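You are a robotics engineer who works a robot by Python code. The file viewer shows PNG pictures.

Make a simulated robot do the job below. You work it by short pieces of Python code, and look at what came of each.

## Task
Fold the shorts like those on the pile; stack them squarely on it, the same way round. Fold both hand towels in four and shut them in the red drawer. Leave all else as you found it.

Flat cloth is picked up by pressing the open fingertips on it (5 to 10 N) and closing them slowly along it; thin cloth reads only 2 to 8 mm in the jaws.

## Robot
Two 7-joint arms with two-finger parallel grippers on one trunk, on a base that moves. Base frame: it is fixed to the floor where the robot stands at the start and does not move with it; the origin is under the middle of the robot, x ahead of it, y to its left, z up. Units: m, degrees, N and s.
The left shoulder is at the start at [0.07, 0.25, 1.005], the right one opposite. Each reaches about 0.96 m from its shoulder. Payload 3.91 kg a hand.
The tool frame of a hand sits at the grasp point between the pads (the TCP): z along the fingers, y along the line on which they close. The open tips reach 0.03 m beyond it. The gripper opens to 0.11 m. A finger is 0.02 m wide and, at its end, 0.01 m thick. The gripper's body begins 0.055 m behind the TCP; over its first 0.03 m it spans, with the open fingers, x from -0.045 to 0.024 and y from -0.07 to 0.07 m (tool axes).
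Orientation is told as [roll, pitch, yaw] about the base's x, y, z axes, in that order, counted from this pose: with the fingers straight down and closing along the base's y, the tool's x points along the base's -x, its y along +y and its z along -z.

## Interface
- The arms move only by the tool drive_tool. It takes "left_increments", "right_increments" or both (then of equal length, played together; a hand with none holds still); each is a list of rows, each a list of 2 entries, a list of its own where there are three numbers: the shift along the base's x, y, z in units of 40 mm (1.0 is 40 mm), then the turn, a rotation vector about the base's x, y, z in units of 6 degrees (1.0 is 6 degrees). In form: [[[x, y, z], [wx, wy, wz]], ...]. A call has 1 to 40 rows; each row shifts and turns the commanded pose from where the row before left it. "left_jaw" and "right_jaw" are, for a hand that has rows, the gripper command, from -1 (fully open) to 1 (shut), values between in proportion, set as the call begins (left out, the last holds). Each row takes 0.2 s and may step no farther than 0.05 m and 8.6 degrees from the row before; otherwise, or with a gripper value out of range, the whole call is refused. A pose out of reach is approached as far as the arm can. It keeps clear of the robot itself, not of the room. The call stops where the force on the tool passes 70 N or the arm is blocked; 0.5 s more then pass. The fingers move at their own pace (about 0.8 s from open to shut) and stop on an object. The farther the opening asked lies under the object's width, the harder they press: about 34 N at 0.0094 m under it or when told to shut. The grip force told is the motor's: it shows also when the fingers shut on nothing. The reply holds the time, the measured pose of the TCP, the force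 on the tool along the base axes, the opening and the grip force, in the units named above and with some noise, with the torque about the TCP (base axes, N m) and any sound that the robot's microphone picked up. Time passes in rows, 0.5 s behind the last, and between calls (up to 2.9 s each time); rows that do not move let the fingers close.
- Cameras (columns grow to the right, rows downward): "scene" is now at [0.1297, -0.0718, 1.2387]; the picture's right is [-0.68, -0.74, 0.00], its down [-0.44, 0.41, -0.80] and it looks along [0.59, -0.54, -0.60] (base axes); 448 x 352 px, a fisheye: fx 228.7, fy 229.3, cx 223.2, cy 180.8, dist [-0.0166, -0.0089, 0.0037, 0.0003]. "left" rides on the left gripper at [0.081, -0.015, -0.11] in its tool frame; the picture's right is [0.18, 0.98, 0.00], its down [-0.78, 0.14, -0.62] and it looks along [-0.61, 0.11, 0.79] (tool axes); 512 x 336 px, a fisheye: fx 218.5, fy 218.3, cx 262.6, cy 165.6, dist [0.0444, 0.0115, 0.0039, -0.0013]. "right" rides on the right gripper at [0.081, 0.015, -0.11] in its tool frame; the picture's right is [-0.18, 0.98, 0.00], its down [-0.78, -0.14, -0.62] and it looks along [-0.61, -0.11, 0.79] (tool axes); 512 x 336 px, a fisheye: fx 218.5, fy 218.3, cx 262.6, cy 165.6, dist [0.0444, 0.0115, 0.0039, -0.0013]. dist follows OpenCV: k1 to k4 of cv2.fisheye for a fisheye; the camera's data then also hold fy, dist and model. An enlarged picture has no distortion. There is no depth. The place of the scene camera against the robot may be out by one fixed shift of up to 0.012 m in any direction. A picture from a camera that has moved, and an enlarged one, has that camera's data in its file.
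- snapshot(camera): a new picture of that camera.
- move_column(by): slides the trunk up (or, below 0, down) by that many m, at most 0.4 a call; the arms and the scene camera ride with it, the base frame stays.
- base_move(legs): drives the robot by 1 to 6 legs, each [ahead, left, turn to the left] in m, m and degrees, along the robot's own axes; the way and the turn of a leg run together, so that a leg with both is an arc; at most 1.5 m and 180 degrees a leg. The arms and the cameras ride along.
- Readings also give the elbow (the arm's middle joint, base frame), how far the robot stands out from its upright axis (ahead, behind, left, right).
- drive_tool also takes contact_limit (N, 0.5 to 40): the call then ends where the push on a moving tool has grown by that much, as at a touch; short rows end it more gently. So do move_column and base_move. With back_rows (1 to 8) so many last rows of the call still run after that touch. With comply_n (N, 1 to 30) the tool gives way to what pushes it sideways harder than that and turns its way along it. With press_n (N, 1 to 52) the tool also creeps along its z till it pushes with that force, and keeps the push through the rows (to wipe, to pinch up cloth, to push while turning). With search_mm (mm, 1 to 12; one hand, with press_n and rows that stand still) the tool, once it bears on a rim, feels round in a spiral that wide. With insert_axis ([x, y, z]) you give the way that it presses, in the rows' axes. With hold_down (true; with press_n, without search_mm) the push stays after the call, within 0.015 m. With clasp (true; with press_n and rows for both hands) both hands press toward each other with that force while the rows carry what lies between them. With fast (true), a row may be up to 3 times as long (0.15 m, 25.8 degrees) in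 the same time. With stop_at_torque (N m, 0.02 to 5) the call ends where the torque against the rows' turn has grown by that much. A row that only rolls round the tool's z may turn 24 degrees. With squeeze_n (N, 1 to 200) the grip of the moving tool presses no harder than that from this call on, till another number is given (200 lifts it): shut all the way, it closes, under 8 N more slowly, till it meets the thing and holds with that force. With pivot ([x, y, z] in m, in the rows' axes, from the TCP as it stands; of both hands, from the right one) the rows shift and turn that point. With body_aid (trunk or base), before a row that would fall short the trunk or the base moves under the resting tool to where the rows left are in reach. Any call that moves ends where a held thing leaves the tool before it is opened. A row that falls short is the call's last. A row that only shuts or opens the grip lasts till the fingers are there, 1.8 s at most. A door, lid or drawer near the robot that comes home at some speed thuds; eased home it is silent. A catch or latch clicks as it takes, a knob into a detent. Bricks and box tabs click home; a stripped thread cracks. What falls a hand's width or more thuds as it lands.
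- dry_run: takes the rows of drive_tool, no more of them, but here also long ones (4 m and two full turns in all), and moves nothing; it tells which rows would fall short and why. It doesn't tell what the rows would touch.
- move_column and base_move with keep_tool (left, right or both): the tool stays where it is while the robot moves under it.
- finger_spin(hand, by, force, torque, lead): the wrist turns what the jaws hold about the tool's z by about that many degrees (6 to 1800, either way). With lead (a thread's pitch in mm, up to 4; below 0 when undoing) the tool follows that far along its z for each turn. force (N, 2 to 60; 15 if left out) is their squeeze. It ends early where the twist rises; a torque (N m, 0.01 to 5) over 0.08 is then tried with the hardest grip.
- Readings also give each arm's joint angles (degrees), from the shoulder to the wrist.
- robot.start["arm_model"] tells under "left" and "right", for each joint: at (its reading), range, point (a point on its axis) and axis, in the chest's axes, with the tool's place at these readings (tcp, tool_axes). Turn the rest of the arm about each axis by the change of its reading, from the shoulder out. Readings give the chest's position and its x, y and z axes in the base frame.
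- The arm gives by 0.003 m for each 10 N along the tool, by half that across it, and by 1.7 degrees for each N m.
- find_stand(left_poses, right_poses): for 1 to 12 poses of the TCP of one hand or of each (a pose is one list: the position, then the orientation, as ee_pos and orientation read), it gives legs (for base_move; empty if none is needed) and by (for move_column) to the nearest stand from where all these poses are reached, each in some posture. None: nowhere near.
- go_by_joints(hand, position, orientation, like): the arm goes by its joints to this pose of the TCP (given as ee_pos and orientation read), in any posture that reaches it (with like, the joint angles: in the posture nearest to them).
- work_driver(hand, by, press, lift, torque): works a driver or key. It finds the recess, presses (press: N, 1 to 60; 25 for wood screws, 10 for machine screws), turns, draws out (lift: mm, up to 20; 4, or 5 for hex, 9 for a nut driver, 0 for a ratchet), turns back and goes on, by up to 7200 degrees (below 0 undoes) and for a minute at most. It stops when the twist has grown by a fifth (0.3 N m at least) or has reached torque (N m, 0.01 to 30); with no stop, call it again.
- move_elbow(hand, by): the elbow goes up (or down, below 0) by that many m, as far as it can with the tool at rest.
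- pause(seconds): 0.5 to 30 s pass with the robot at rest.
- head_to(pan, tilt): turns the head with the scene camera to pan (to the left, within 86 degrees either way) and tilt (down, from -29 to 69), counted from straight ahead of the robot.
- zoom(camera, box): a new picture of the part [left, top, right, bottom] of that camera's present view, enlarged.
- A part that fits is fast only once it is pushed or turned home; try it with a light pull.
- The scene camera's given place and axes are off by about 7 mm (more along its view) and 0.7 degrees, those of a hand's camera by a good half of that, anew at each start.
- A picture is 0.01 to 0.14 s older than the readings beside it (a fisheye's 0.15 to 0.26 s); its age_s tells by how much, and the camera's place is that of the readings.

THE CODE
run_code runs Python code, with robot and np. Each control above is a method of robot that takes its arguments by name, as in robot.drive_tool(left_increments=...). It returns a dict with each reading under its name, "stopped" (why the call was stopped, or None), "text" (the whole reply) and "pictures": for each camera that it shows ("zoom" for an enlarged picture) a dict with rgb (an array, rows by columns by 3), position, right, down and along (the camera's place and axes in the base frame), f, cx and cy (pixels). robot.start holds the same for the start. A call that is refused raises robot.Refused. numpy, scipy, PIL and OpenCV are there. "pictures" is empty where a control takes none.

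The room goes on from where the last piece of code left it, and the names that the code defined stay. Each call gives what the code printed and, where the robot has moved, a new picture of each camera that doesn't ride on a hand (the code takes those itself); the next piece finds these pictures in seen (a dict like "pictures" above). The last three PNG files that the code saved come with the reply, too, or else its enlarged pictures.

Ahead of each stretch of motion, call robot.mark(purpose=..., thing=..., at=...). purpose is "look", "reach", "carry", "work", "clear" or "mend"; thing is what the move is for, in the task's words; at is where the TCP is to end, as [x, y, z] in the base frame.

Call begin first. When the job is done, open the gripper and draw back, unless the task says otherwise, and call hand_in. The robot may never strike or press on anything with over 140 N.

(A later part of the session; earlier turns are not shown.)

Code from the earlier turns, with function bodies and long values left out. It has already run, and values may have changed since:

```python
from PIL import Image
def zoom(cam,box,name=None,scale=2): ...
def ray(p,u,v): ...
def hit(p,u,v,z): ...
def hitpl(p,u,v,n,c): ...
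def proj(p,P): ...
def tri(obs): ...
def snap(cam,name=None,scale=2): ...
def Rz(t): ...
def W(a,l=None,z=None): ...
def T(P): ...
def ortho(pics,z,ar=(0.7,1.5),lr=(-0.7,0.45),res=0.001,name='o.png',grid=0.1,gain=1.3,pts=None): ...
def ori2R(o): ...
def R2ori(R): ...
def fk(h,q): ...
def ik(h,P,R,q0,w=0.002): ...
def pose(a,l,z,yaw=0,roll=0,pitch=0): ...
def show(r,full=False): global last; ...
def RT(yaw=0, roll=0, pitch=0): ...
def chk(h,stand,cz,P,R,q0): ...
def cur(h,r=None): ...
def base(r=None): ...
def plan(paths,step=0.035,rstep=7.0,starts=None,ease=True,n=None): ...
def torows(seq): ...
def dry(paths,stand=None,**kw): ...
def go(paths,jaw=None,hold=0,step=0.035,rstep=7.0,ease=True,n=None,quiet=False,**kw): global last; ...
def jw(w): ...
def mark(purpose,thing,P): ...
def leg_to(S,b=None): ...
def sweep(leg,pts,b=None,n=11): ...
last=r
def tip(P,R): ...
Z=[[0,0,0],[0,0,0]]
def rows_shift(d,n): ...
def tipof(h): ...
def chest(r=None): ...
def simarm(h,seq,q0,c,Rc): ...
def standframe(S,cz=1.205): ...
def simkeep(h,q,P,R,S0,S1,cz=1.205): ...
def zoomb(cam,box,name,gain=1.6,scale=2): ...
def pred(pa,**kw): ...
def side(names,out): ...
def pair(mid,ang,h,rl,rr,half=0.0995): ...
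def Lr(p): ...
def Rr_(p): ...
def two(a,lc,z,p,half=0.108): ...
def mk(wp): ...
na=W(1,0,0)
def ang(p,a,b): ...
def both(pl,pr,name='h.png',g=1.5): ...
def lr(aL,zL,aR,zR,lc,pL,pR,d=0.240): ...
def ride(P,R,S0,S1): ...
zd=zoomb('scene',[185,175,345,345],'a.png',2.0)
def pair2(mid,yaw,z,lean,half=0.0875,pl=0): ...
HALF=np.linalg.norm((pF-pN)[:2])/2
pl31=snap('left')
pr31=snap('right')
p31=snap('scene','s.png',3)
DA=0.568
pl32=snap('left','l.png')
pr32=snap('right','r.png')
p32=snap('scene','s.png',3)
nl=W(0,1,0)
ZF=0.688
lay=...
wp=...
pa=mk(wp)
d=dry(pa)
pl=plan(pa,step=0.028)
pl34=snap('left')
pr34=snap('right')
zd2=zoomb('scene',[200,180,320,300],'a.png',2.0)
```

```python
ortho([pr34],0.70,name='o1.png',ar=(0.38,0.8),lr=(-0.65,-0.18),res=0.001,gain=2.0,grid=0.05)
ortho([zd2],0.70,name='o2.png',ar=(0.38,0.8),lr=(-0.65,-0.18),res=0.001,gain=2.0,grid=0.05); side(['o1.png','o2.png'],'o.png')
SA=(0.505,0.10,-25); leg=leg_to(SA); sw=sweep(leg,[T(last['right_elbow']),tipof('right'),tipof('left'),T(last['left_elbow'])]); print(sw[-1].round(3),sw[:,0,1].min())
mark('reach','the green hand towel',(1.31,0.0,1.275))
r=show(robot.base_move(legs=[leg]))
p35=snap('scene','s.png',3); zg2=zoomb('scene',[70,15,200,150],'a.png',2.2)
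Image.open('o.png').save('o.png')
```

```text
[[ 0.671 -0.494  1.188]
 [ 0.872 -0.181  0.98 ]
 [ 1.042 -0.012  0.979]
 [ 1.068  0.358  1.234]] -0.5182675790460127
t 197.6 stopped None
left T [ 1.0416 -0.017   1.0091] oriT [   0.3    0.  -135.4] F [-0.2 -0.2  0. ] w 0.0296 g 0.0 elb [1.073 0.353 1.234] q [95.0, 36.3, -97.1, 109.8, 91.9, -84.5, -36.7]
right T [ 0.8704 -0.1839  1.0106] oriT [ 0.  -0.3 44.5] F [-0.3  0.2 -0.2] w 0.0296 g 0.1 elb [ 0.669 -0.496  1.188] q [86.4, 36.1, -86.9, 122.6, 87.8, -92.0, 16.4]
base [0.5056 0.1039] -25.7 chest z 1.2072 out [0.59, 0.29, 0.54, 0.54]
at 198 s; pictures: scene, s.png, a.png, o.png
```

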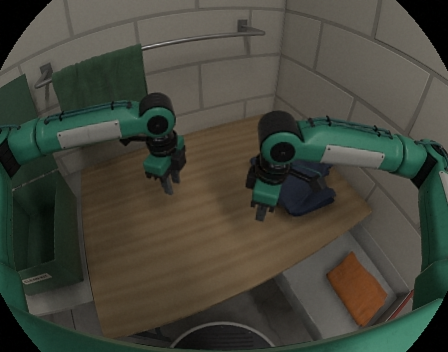

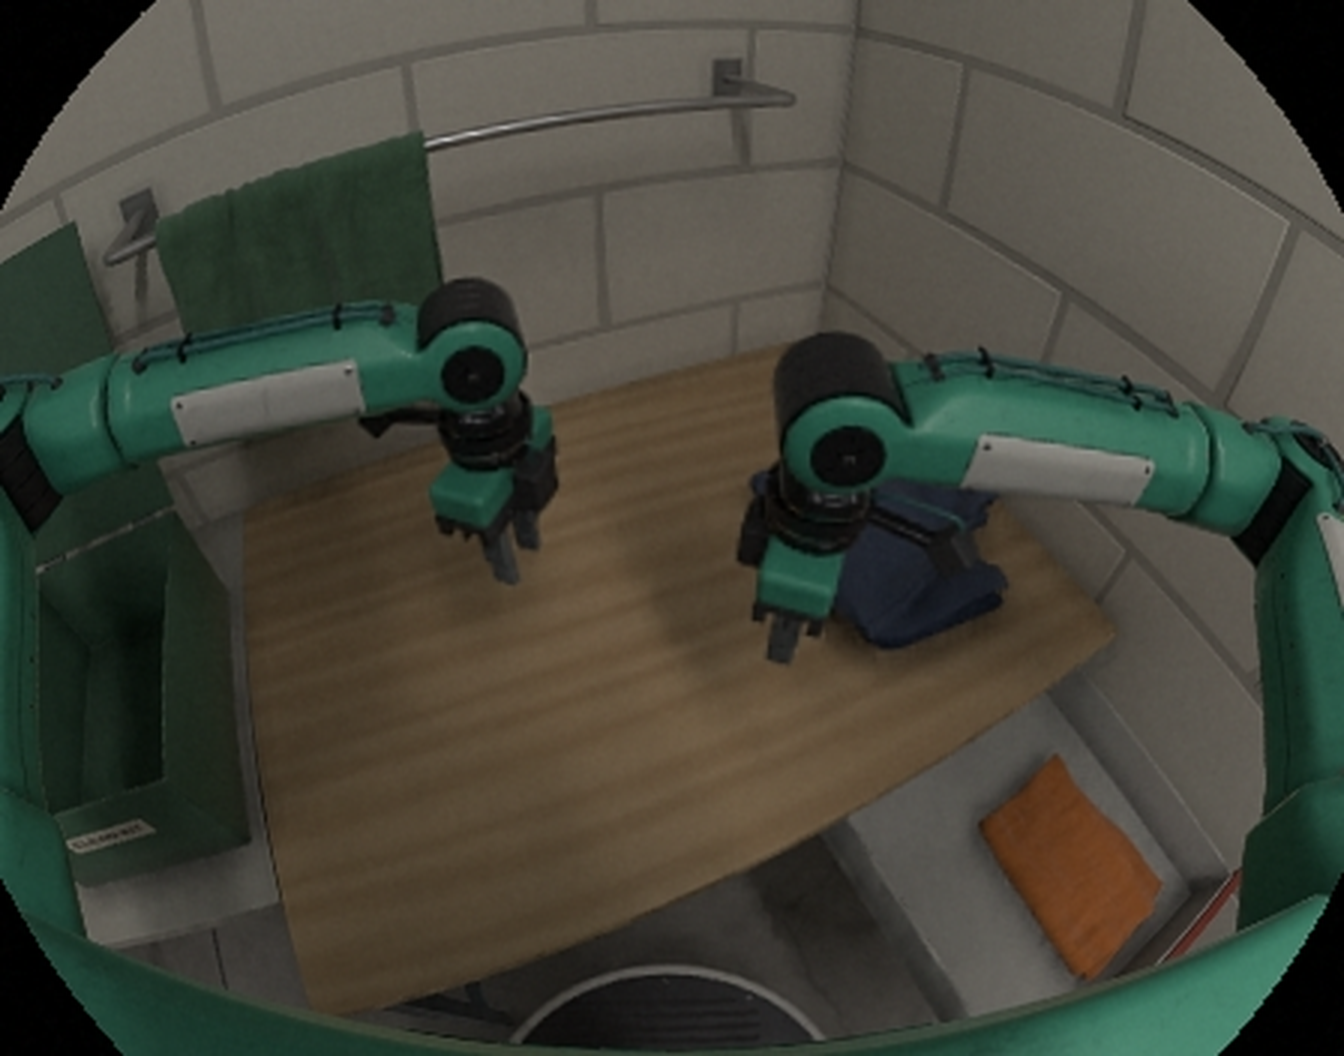

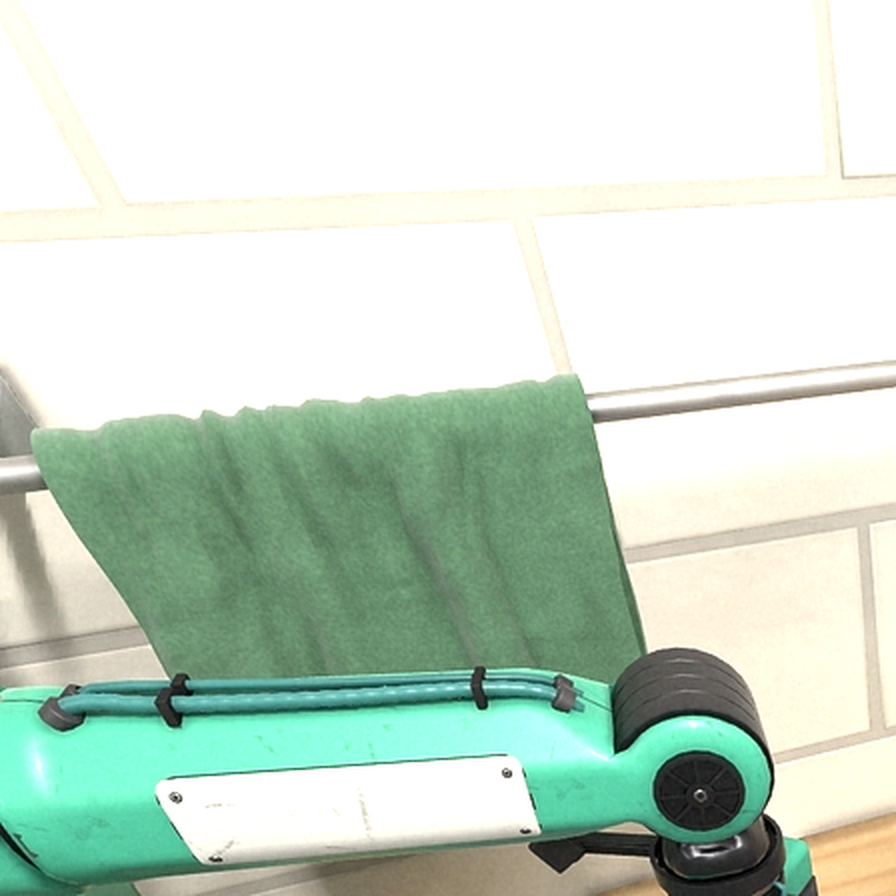

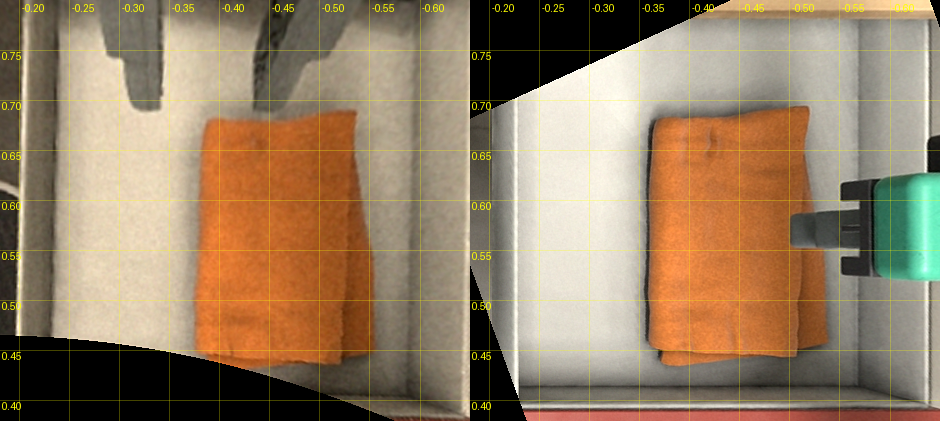

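```python
print(T(hitpl(zg2,36/2,440/2,na,1.305)),T(hitpl(zg2,583/2,395/2,na,1.305)))
RA=1.312
def atrail(l,z,R,s,a=None): return tip(np.array([a or RA,l,z])+s*R[:,2],R)
RLg,RRg=Lr(-50),Rr_(-72)
pre=(atrail(0.219,1.273,RLg,-0.075),atrail(-0.010,1.276,RRg,-0.075))
w0=(tip((1.13,0.13,1.17),RT(-110,0,-25)),tip((1.07,-0.10,1.14),RT(68,0,-36)))
g=(atrail(0.219,1.273,RLg,0.025),atrail(-0.010,1.276,RRg,0.025))
rest=[g,two(1.245,0.10,1.49,-65,0.119),two(1.19,0.03,1.40,-60,0.119),two(1.21,-0.07,1.05,-50,0.119),two(0.925,-0.07,0.815,-42,0.119)]
pred(mk([w0,pre]),step=0.045,ease=False); pred(mk([w0,pre]+rest[:1]),step=0.045,ease=False); pred(mk([w0,pre]+rest),step=0.06,ease=False); d=dry(mk([w0,pre]+rest))
d=dry(mk([w0,pre]))
if 'every row' in d['text']:
    mark('reach','the green hand towel',g[1][0])
    r=go(mk([w0,pre]),jaw={'left':jw(0.085),'right':jw(0.085)},step=0.042,rstep=7.5)
    pl36=snap('left','l.png'); pr36=snap('right','r.png'); p36=snap('scene','s.png',3)
```

```text
[1.305  0.2402 1.2857] [ 1.305  -0.028   1.2783]
left err 0.000 elbow min [0.98  0.351 1.232] max [1.075 0.54  1.311] end [0.98  0.54  1.311] wrist end [1.086 0.219 1.463] q [122.  63. -89. 108.  66. -94. -27.]
right err 0.000 elbow min [ 0.669 -0.496  1.187] max [ 0.814 -0.307  1.324] end [ 0.814 -0.307  1.324] wrist end [ 1.031 -0.01   1.367] q [107.   1. -87.  82.  40. -61. -18.]
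left err 0.000 elbow min [0.979 0.351 1.232] max [1.075 0.541 1.313] end [0.995 0.531 1.289] wrist end [1.163 0.219 1.398] q [114.  63. -93. 100.  60. -82. -29.]
right err 0.000 elbow min [ 0.669 -0.496  1.187] max [ 0.843 -0.245  1.329] end [ 0.843 -0.245  1.295] wrist end [ 1.127 -0.01   1.336] q [103.  -9. -89.  59.  42. -48. -26.]
left err 0.000 elbow min [0.975 0.29  1.054] max [1.075 0.542 1.37 ] end [1.049 0.29  1.054] wrist end [0.778 0.049 0.979] q [  67.   25. -116.  132.   23. -113.   48.]
right err 0.000 elbow min [ 0.602 -0.502  1.069] max [ 0.844 -0.23   1.415] end [ 0.602 -0.502  1.069] wrist end [ 0.778 -0.189  0.978] q [  64.   42. -103.  125.   14.  -63.  -12.]
dry 56 rows: every row is in reach
dry 16 rows: every row is in reach
t 201.5 stopped None
left T [1.2318 0.2196 1.3406] oriT [ 50.1   0.1 -90.1] F [ 0.  -0.1 -0.1] w 0.085 g 0.0 elb [0.977 0.541 1.313] q [122.3, 63.7, -89.2, 108.3, 66.0, -94.0, -26.9]
right T [ 1.2123 -0.0106  1.3068] oriT [-71.8   0.1  89.9] F [ 0.1  0.1 -0.2] w 0.0846 g 0.0 elb [ 0.813 -0.31   1.32 ] q [105.9, 1.2, -85.3, 82.8, 39.8, -62.1, -18.4]
base [0.5056 0.1039] -25.8 chest z 1.2079 out [0.73, 0.29, 0.68, 0.31]
["left joints allow a turn about the tool's z of: [150.0, -200.0]", "right joints allow a turn about the tool's z of: [190.0, -190.0]"]
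at 202 s; pictures: scene, l.png, r.png, s.png
```

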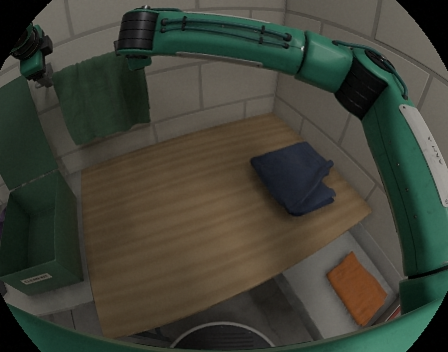

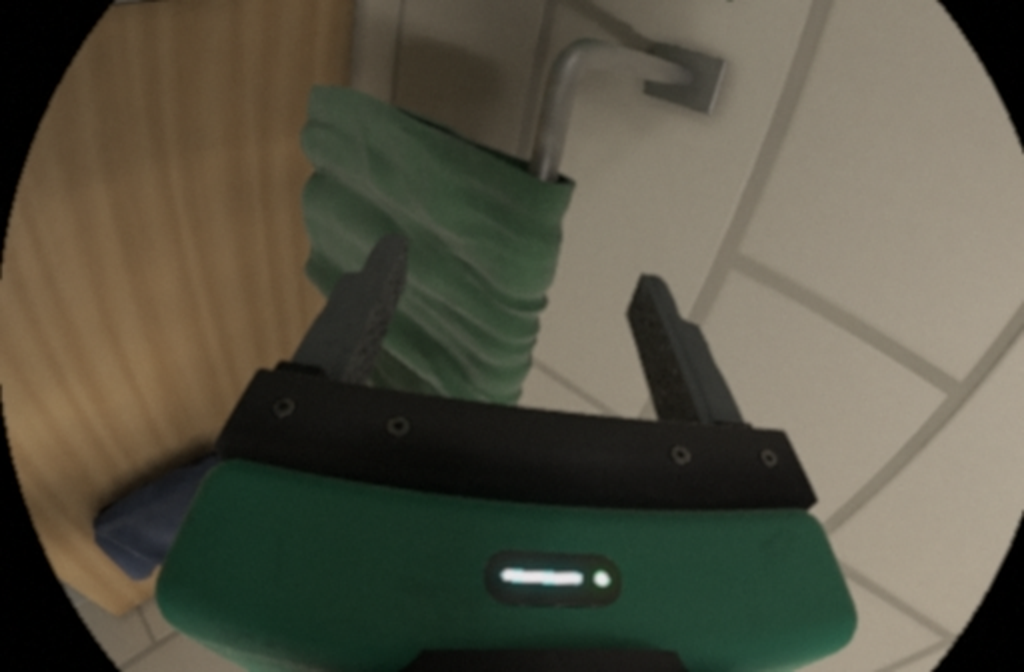

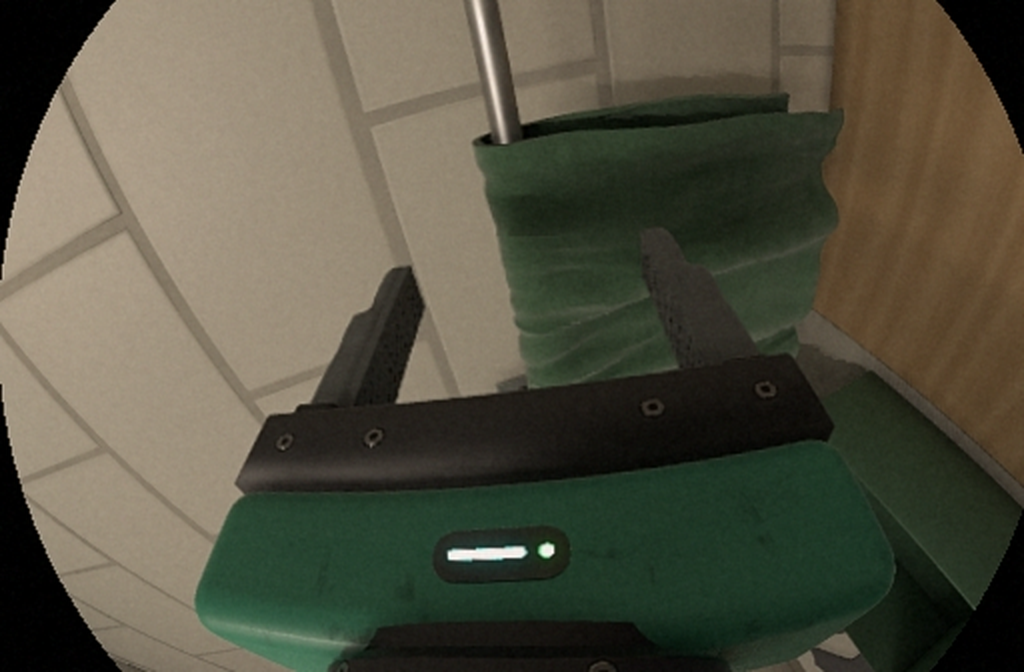

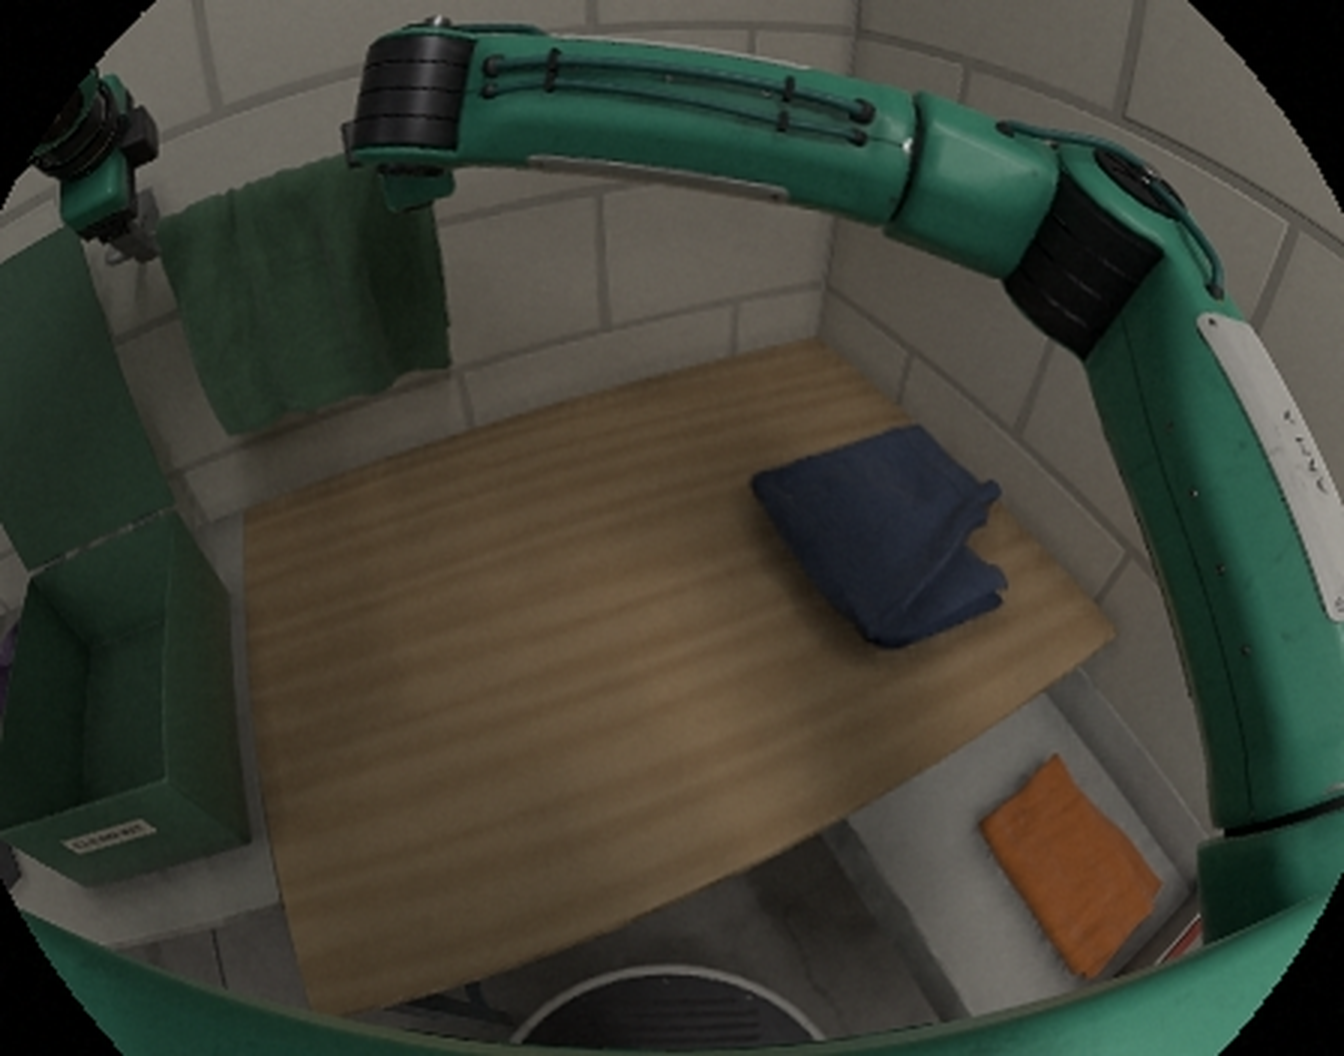

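```python
import inspect
for nm,p,pts in [('L',pl36,[(545,174),(573,183),(314,88),(578,50)]),('R',pr36,[(507,140),(482,5),(475,143),(843,110),(787,94)])]:
    for u,v in pts:
        print(nm,(u,v),np.round(T(hitpl(p,u/2,v/2,na,1.312)),4) if True else None)
pl=snap('left','l.png',2); pr=snap('right','r.png',2)
show(last)
```

```text
L (545, 174) [1.312  0.2362 1.2821]
L (573, 183) [1.312  0.2376 1.2987]
L (314, 88) [1.312  0.2392 1.0331]
L (578, 50) [1.312  0.2978 1.2854]
R (507, 140) [ 1.312  -0.0443  1.2765]
R (482, 5) [ 1.312  -0.1095  1.2751]
R (475, 143) [ 1.312  -0.0469  1.2922]
R (843, 110) [ 1.312  -0.0269  1.0216]
R (787, 94) [ 1.312  -0.0426  1.0868]
t 201.5 stopped None
left T [1.2318 0.2196 1.3406] oriT [ 50.1   0.1 -90.1] F [ 0.  -0.1 -0.1] w 0.085 g 0.0 elb [0.977 0.541 1.313] q [122.3, 63.7, -89.2, 108.3, 66.0, -94.0, -26.9]
right T [ 1.2123 -0.0106  1.3068] oriT [-71.8   0.1  89.9] F [ 0.1  0.1 -0.2] w 0.0846 g 0.0 elb [ 0.813 -0.31   1.32 ] q [105.9, 1.2, -85.3, 82.8, 39.8, -62.1, -18.4]
base [0.5056 0.1039] -25.8 chest z 1.2079 out [0.73, 0.29, 0.68, 0.31]
["left joints allow a turn about the tool's z of: [150.0, -200.0]", "right joints allow a turn about the tool's z of: [190.0, -190.0]"]
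at 202 s; pictures: l.png, r.png
```

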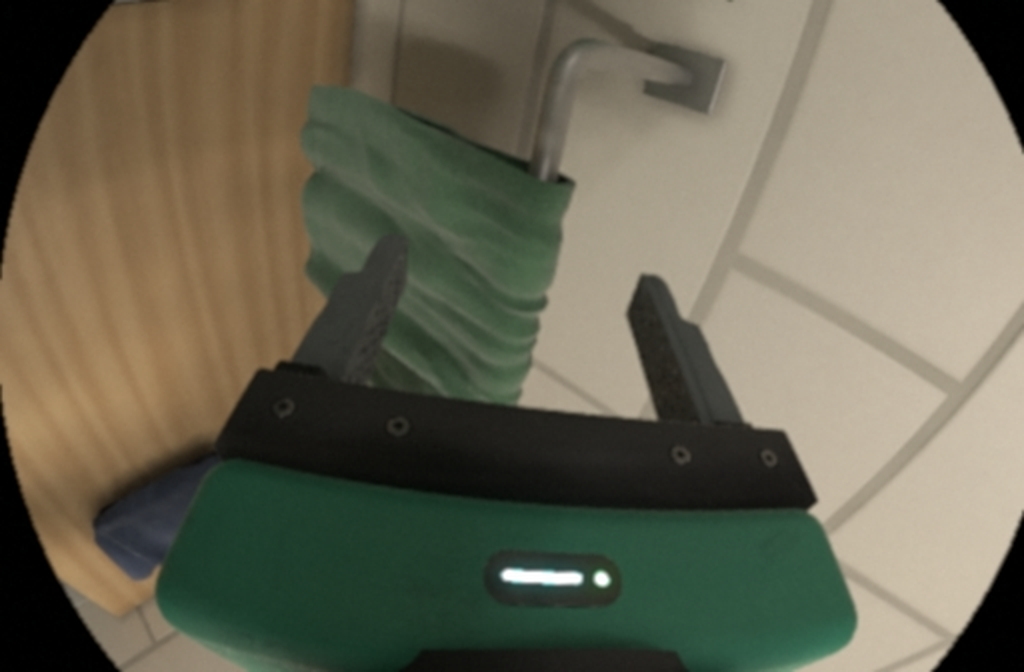

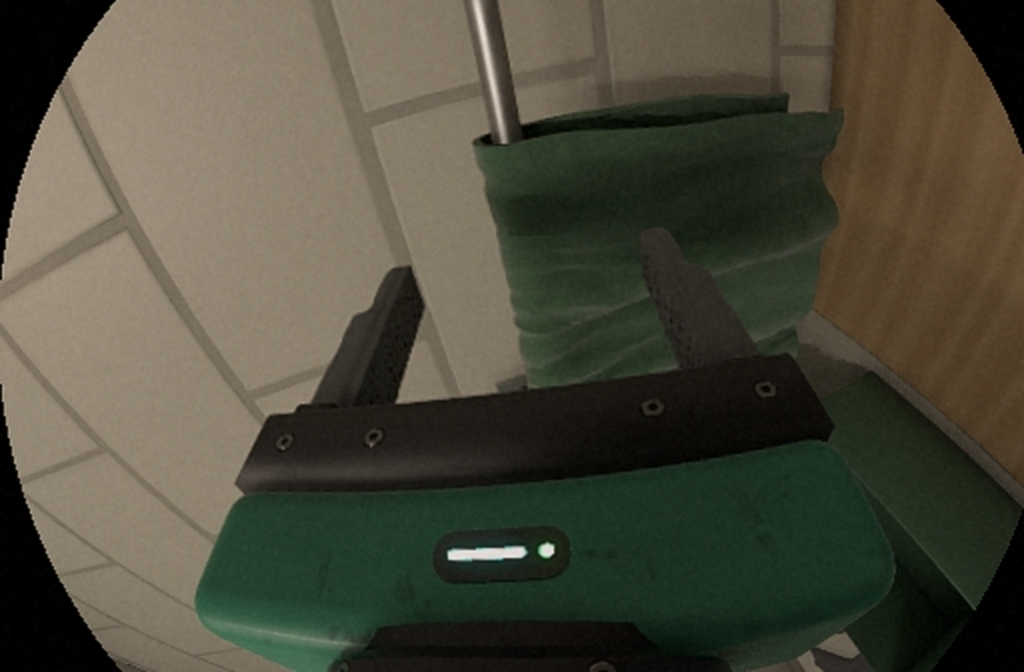

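```python
for u,v in [(680,77),(578,52),(545,174)]:
    for z in (1.273,1.278): print((u,v),z,np.round(T(hit(pl,u/2,v/2,z)),4))
for u,v in [(507,140),(482,5)]:
    for a in (1.312,1.322): print((u,v),a,np.round(T(hitpl(pr,u/2,v/2,na,a)),4))
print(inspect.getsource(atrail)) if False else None
g=(atrail(0.209,1.278,RLg,0.025,a=1.317),atrail(-0.016,1.275,RRg,0.025,a=1.317))
for P,R in g:
    print(np.round(T(P),4), 'tip',np.round(T(P+0.03*R[:,2]),4), 'upper/lower tips',np.round(T(P+0.03*R[:,2]+0.0525*R[:,1]),4),np.round(T(P+0.03*R[:,2]-0.0525*R[:,1]),4))
```

```text
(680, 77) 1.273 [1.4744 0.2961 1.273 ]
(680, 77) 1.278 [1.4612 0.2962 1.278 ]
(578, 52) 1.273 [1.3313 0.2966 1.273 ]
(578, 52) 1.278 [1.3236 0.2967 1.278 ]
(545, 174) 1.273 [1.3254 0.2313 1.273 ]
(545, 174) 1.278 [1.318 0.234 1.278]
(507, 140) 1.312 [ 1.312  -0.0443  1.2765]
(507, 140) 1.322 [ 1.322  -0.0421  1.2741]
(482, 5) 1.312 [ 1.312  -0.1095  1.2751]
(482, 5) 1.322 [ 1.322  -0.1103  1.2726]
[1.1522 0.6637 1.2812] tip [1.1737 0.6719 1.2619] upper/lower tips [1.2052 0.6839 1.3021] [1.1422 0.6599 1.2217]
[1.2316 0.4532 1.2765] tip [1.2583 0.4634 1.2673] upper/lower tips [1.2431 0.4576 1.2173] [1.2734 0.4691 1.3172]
at 202 s; pictures: none, as the robot has not moved
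```

```python
print(g[0][0],g[1][0])
pa=mk([g])
print(dry(pa))
r=go(pa,step=0.02,contact_limit=12)
pl=snap('left','l.png',2); pr=snap('right','r.png',2)
```

```text
[1.3132 0.209  1.2812] [ 1.3122 -0.016   1.2765]
dry 4 rows: every row is in reach
{'stopped': None, 'text': 'every row is in reach', 'every row is in reach': '', 'pictures': {}}
t 206.8 stopped None
left T [1.3133 0.2088 1.2806] oriT [ 50.   0. -90.] F [-0.1 -0.   0. ] w 0.085 g 0.1 elb [0.997 0.522 1.295] q [114.7, 61.1, -92.6, 99.1, 60.3, -83.0, -28.6]
right T [ 1.3116 -0.016   1.2767] oriT [-72.3  -0.2  89.9] F [-0.1  0.4 -0.4] w 0.0846 g 0.1 elb [ 0.841 -0.251  1.29 ] q [102.0, -8.2, -87.3, 59.2, 40.2, -48.7, -26.1]
base [0.5056 0.1039] -25.8 chest z 1.2077 out [0.82, 0.29, 0.67, 0.32]
["left joints allow a turn about the tool's z of: [150.0, -210.0]", "right joints allow a turn about the tool's z of: [180.0, -170.0]"]
at 207 s; pictures: scene, l.png, r.png
```

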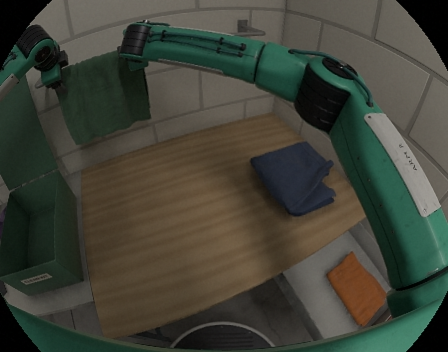

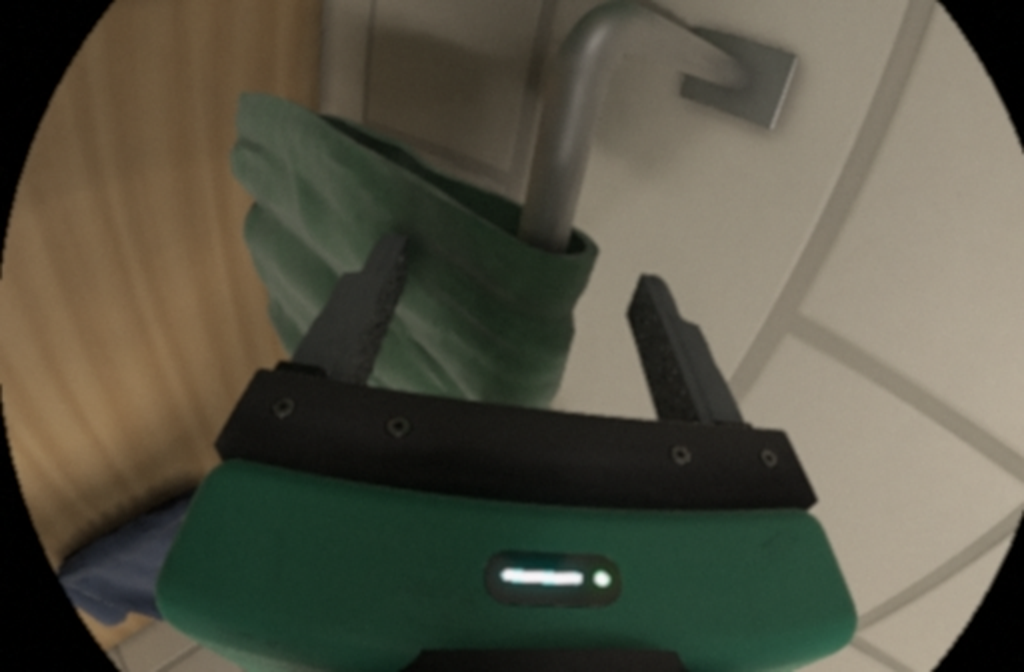

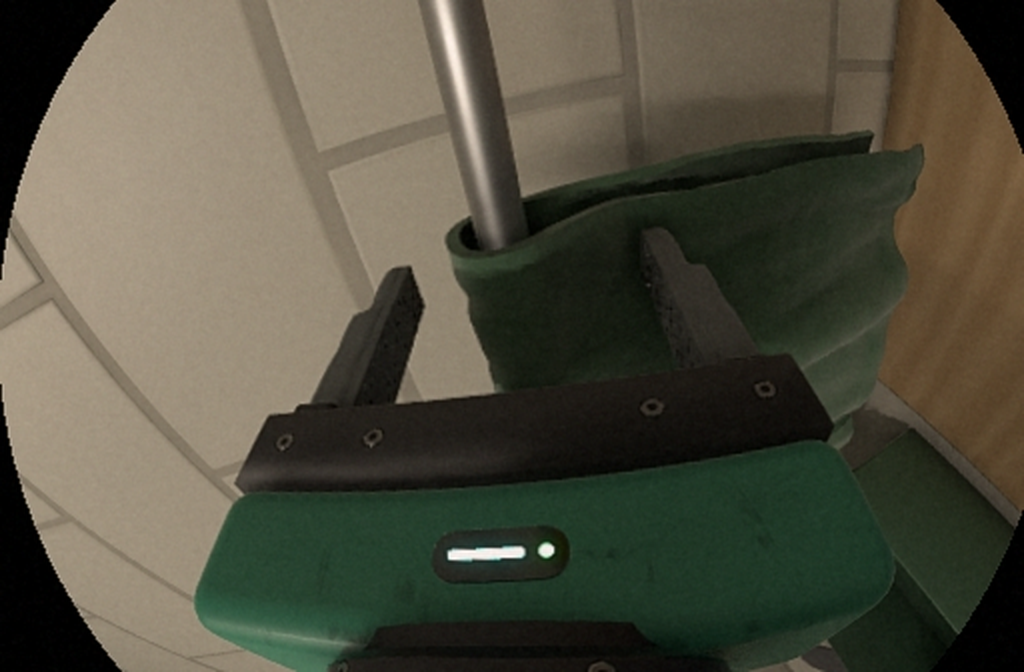

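```python
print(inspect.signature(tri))
try:
    print('L',tri([(pl36,545/2,174/2),(pl,545/2,240/2)]))
    print('R',tri([(pr36,507/2,140/2),(pr,502/2,245/2)]))
except Exception as e:
    print(e)
for a in (1.312,1.322,1.332):
    print(a,'L',np.round(T(hitpl(pl,545/2,240/2,na,a)),4),np.round(T(hitpl(pl,560/2,100/2,na,a)),4),'R',np.round(T(hitpl(pr,502/2,245/2,na,a)),4),np.round(T(hitpl(pr,452/2,5/2,na,a)),4))
```

```text
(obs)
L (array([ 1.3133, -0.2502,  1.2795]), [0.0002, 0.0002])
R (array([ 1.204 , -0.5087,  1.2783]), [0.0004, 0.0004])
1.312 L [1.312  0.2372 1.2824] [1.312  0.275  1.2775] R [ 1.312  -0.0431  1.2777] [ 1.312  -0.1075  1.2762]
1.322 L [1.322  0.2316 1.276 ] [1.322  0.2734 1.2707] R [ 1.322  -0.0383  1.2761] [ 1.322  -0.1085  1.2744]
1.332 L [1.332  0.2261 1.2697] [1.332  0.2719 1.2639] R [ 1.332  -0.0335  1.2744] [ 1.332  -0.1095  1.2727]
at 207 s; pictures: none, as the robot has not moved
```

```python
print(T(np.array([1.3133,-0.2502,1.2795])),T(np.array([1.204,-0.5087,1.2783])))
r=robot.drive_tool(left_increments=[Z]*8,right_increments=[Z]*8,left_jaw=1,right_jaw=1,squeeze_n=8,comply_n=3); last=r; show(r)
pl=snap('left','l.png',2); pr=snap('right','r.png',2)
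```

```text
[1.3161 0.2348 1.2795] [ 1.3063 -0.0457  1.2783]
t 213.4 stopped None
left T [1.3142 0.2088 1.2829] oriT [ 49.9  -0.1 -90. ] F [ 0.8 -0.7  1.6] w 0.0215 g 5.0 elb [0.998 0.52  1.295] q [114.4, 60.9, -92.1, 98.6, 60.4, -83.1, -28.9]
right T [ 1.313  -0.0157  1.2798] oriT [-72.3  -0.1  90. ] F [-0.7  0.5  2.6] w 0.0215 g 7.9 elb [ 0.842 -0.248  1.291] q [102.0, -8.5, -86.9, 58.4, 40.5, -48.5, -26.9]
base [0.5055 0.1039] -25.8 chest z 1.2078 out [0.82, 0.29, 0.67, 0.32]
["left joints allow a turn about the tool's z of: [150.0, -210.0]", "right joints allow a turn about the tool's z of: [180.0, -170.0]"]
at 213 s; pictures: scene, l.png, r.png
```

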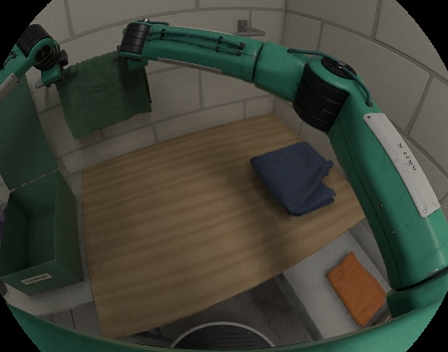

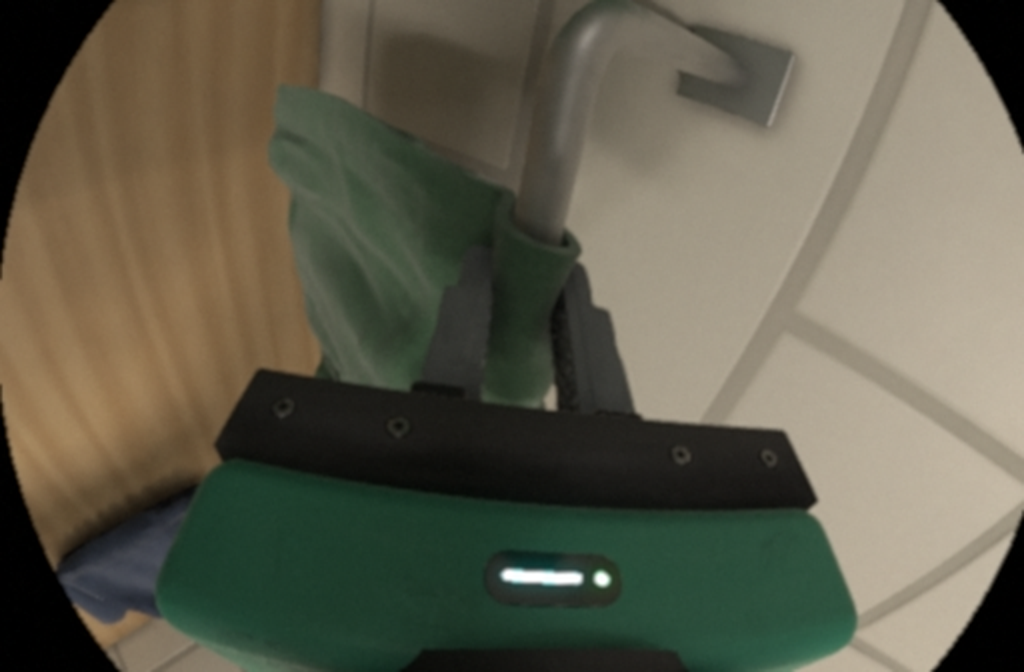

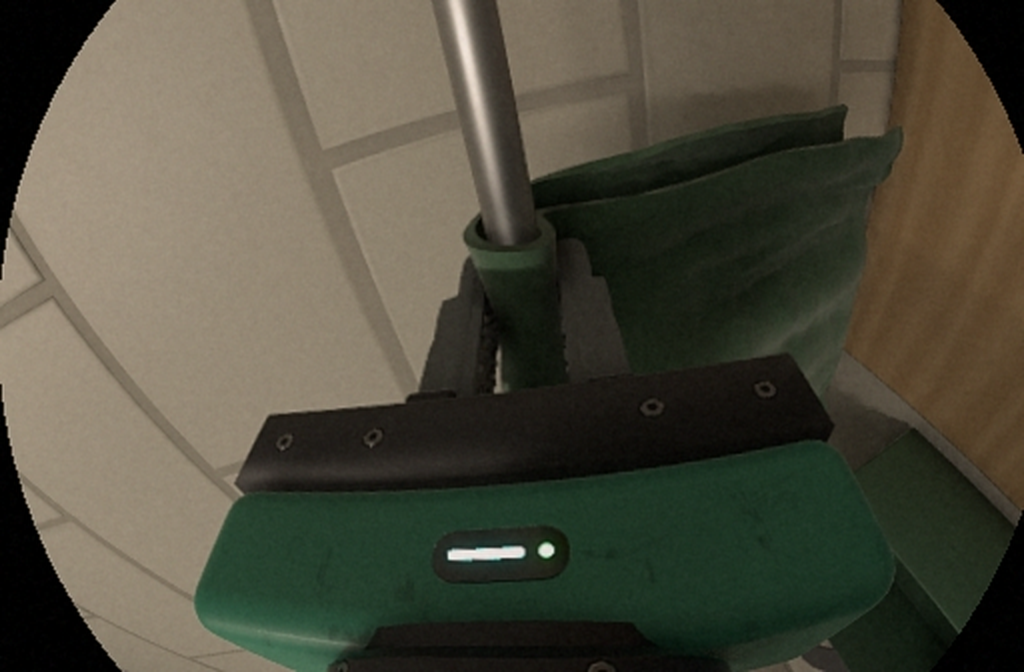

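```python
mark('carry','the green hand towel',(1.245,0.10,1.49))
zl=cur('left')[1][:,2]; zr=cur('right')[1][:,2]
print(np.round(T(zl),3),np.round(T(zr),3))
rl=[[list(-zl*0.051/12/0.04),[0,0,0]] for _ in range(12)]
rr=[[list(-zr*0.059/12/0.04),[0,0,0]] for _ in range(12)]
r=robot.drive_tool(left_increments=rl,right_increments=rr); last=r; show(r)
pl=snap('left','l.png',2); pr=snap('right','r.png',2)
```

```text
[ 0.715  0.272 -0.644] [ 0.89   0.34  -0.304]
t 216.2 stopped None
left T [1.2765 0.1945 1.3145] oriT [ 49.7  -0.1 -90.1] F [ 0.1 -0.2 -0.3] w 0.0066 g 7.8 elb [0.997 0.517 1.308] q [117.2, 59.8, -89.8, 102.2, 62.7, -89.3, -27.0]
right T [ 1.2603 -0.0355  1.2971] oriT [-72.1   0.   90. ] F [-0.   0.3 -0.3] w 0.0109 g 6.4 elb [ 0.822 -0.302  1.303] q [103.5, -0.3, -85.4, 73.5, 39.8, -55.3, -23.5]
base [0.5056 0.1038] -25.8 chest z 1.2078 out [0.78, 0.29, 0.66, 0.31]
["left joints allow a turn about the tool's z of: [150.0, -220.0]", "right joints allow a turn about the tool's z of: [190.0, -190.0]"]
at 217 s; pictures: scene, l.png, r.png
```

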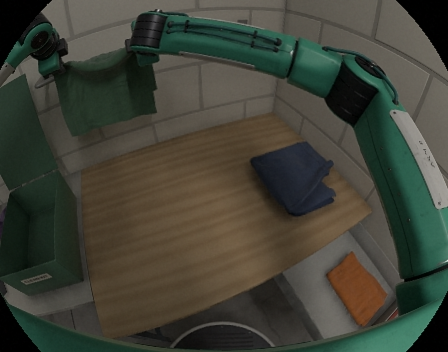

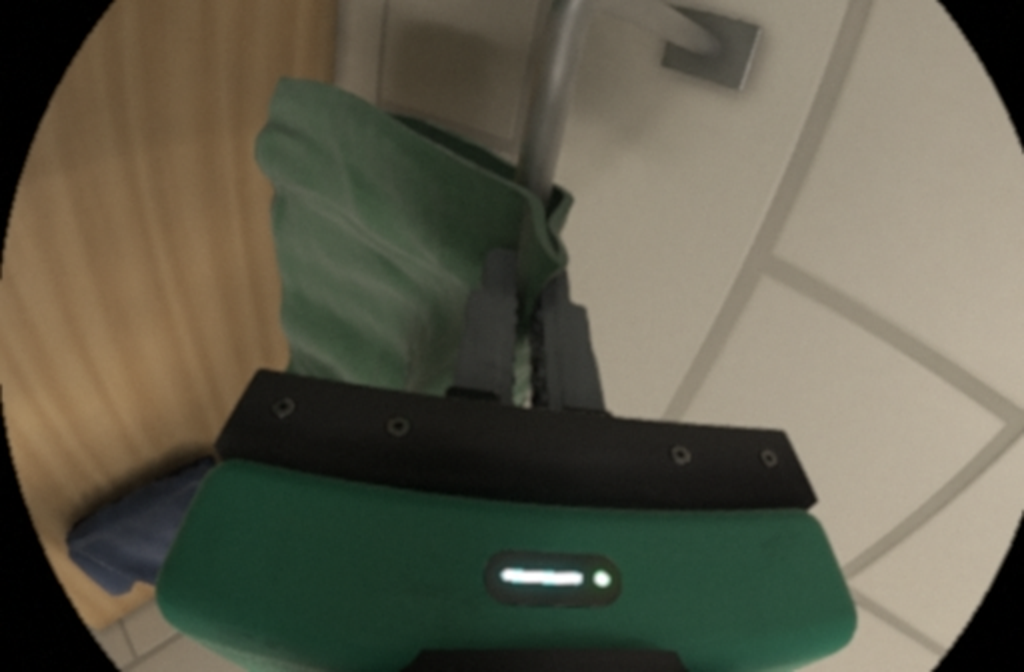

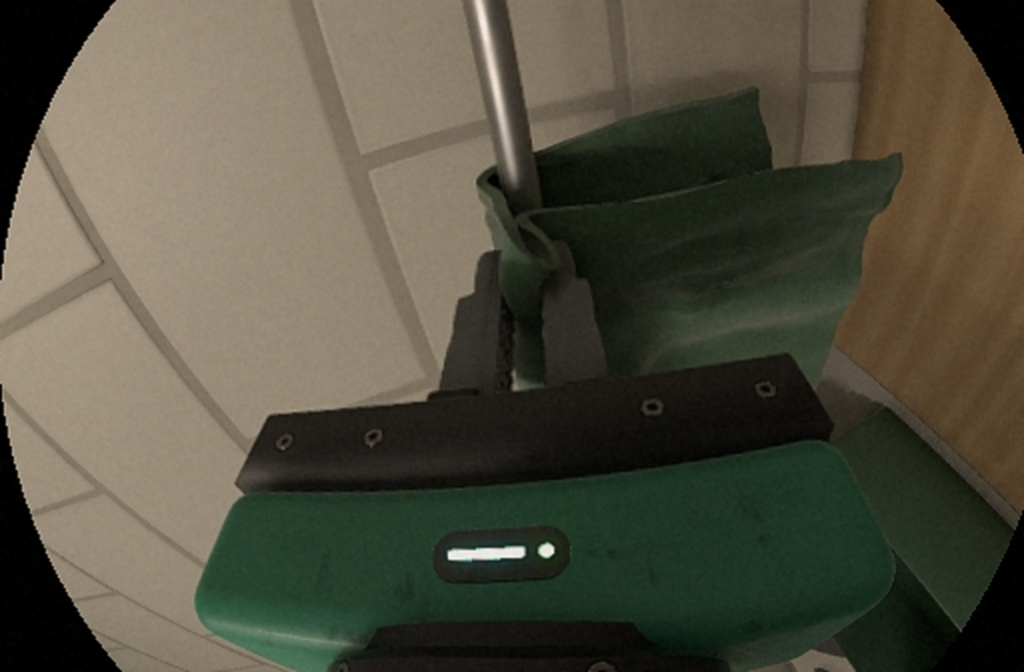

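```python
mark('carry','the green hand towel',(1.19,-0.07,1.10))
wp=[two(1.245,0.075,1.49,-65,0.118),two(1.19,0.02,1.40,-60,0.118),two(1.21,-0.07,1.075,-50,0.118)]
pa=mk(wp)
d=dry(pa)
if 'every row is in reach' in d['text']:
    r=go(pa,jaw={'left':1,'right':1} if False else 1,squeeze_n=25,step=0.03)
    pl=snap('left','l.png',2); pr=snap('right','r.png',2)
```

```text
dry 22 rows: every row is in reach
Traceback (most recent call last):
  File "code91", line 7, in <module>
    r=go(pa,jaw={'left':1,'right':1} if False else 1,squeeze_n=25,step=0.03)
  File "code12", line 53, in go
    if jaw and i==0: a.update({h+'_jaw':v for h,v in jaw.items()})
                                                     ^^^^^^^^^
AttributeError: 'int' object has no attribute 'items'
at 217 s; pictures: scene
```

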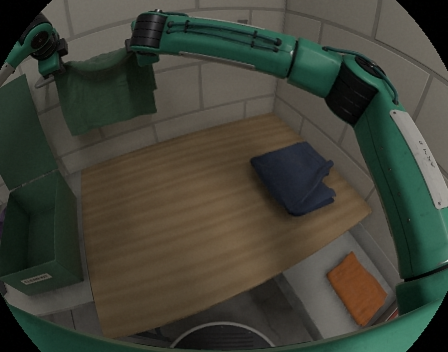

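```python
r=go(pa,jaw={'left':1,'right':1},squeeze_n=25,step=0.03)
pl=snap('left','l.png',2); pr=snap('right','r.png',2)
```

```text
t 224.6 stopped None
left T [1.1874 0.0482 1.0945] oriT [ 50.1  -0.1 -89.7] F [-0.  -0.2 -0.4] w 0.0055 g 21.2 elb [1.056 0.417 1.258] q [100.6, 45.5, -100.9, 117.0, 45.2, -90.7, 9.1]
right T [ 1.1873 -0.1883  1.0952] oriT [-50.1  -0.3  90. ] F [-0.1  0.3 -0.4] w 0.007 g 17.8 elb [ 0.754 -0.427  1.214] q [91.0, 20.4, -89.4, 89.4, 51.7, -56.6, -34.6]
base [0.5056 0.1039] -25.8 chest z 1.2067 out [0.77, 0.29, 0.6, 0.44]
["left joints allow a turn about the tool's z of: [200.0, -250.0]", "right joints allow a turn about the tool's z of: [260.0, -180.0]"]
at 225 s; pictures: scene, l.png, r.png
```

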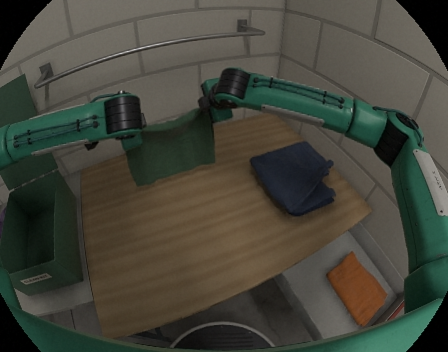

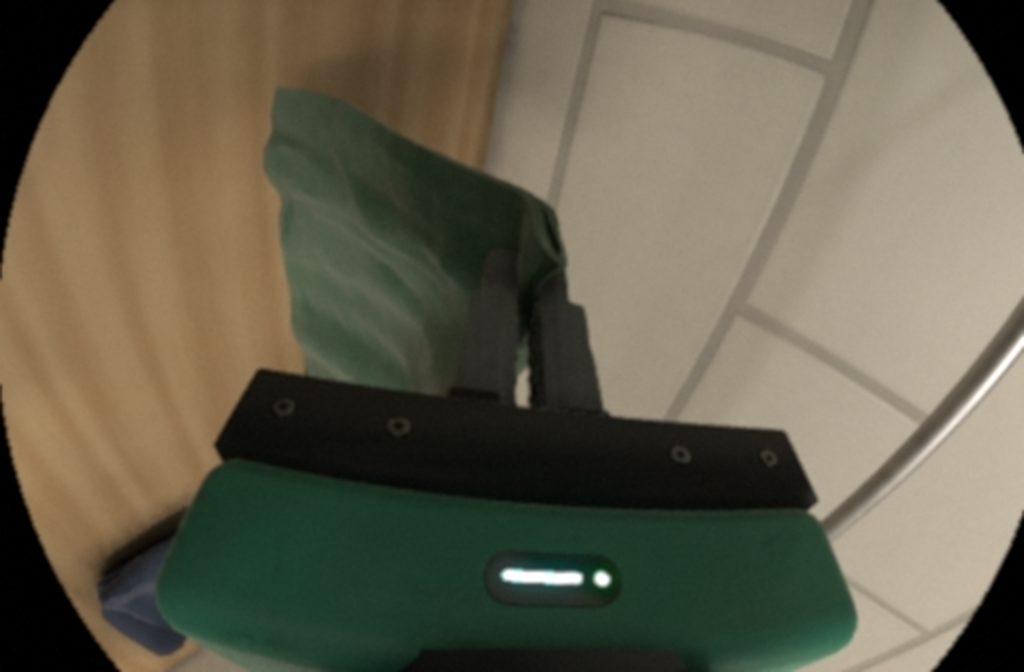

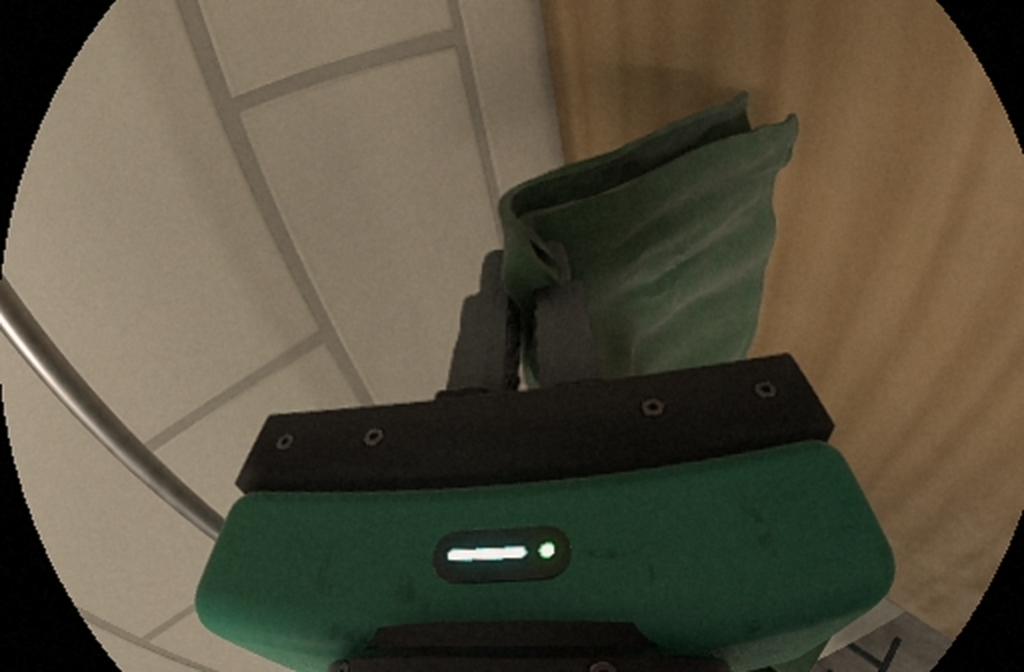

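```python
pl40,pr40=pl,pr
s=snap('scene','s.png',2)
z=zoomb('scene',[100,85,240,200],'z.png')
for nm,p,pts in [('L',pl,[(275,90),(556,208)]),('R',pr,[(796,115),(747,92),(500,197)])]:
    for u,v in pts:
        print(nm,(u,v),[np.round(T(hitpl(p,u/2,v/2,na,a)),3) for a in (1.19,1.21,1.23,1.25)])
```

```text
L (275, 90) [array([1.19 , 0.087, 0.898]), array([1.21 , 0.078, 0.846]), array([1.23 , 0.07 , 0.793]), array([1.25 , 0.061, 0.741])]
L (556, 208) [array([1.19 , 0.085, 1.094]), array([1.21 , 0.076, 1.082]), array([1.23 , 0.068, 1.07 ]), array([1.25 , 0.059, 1.058])]
R (796, 115) [array([ 1.19 , -0.207,  0.86 ]), array([ 1.21 , -0.194,  0.799]), array([ 1.23 , -0.181,  0.739]), array([ 1.25 , -0.168,  0.679])]
R (747, 92) [array([ 1.19 , -0.232,  0.938]), array([ 1.21 , -0.224,  0.894]), array([ 1.23 , -0.216,  0.849]), array([ 1.25 , -0.208,  0.805])]
R (500, 197) [array([ 1.19 , -0.228,  1.092]), array([ 1.21 , -0.22 ,  1.079]), array([ 1.23 , -0.212,  1.066]), array([ 1.25 , -0.203,  1.053])]
at 226 s; pictures: s.png, z.png
```

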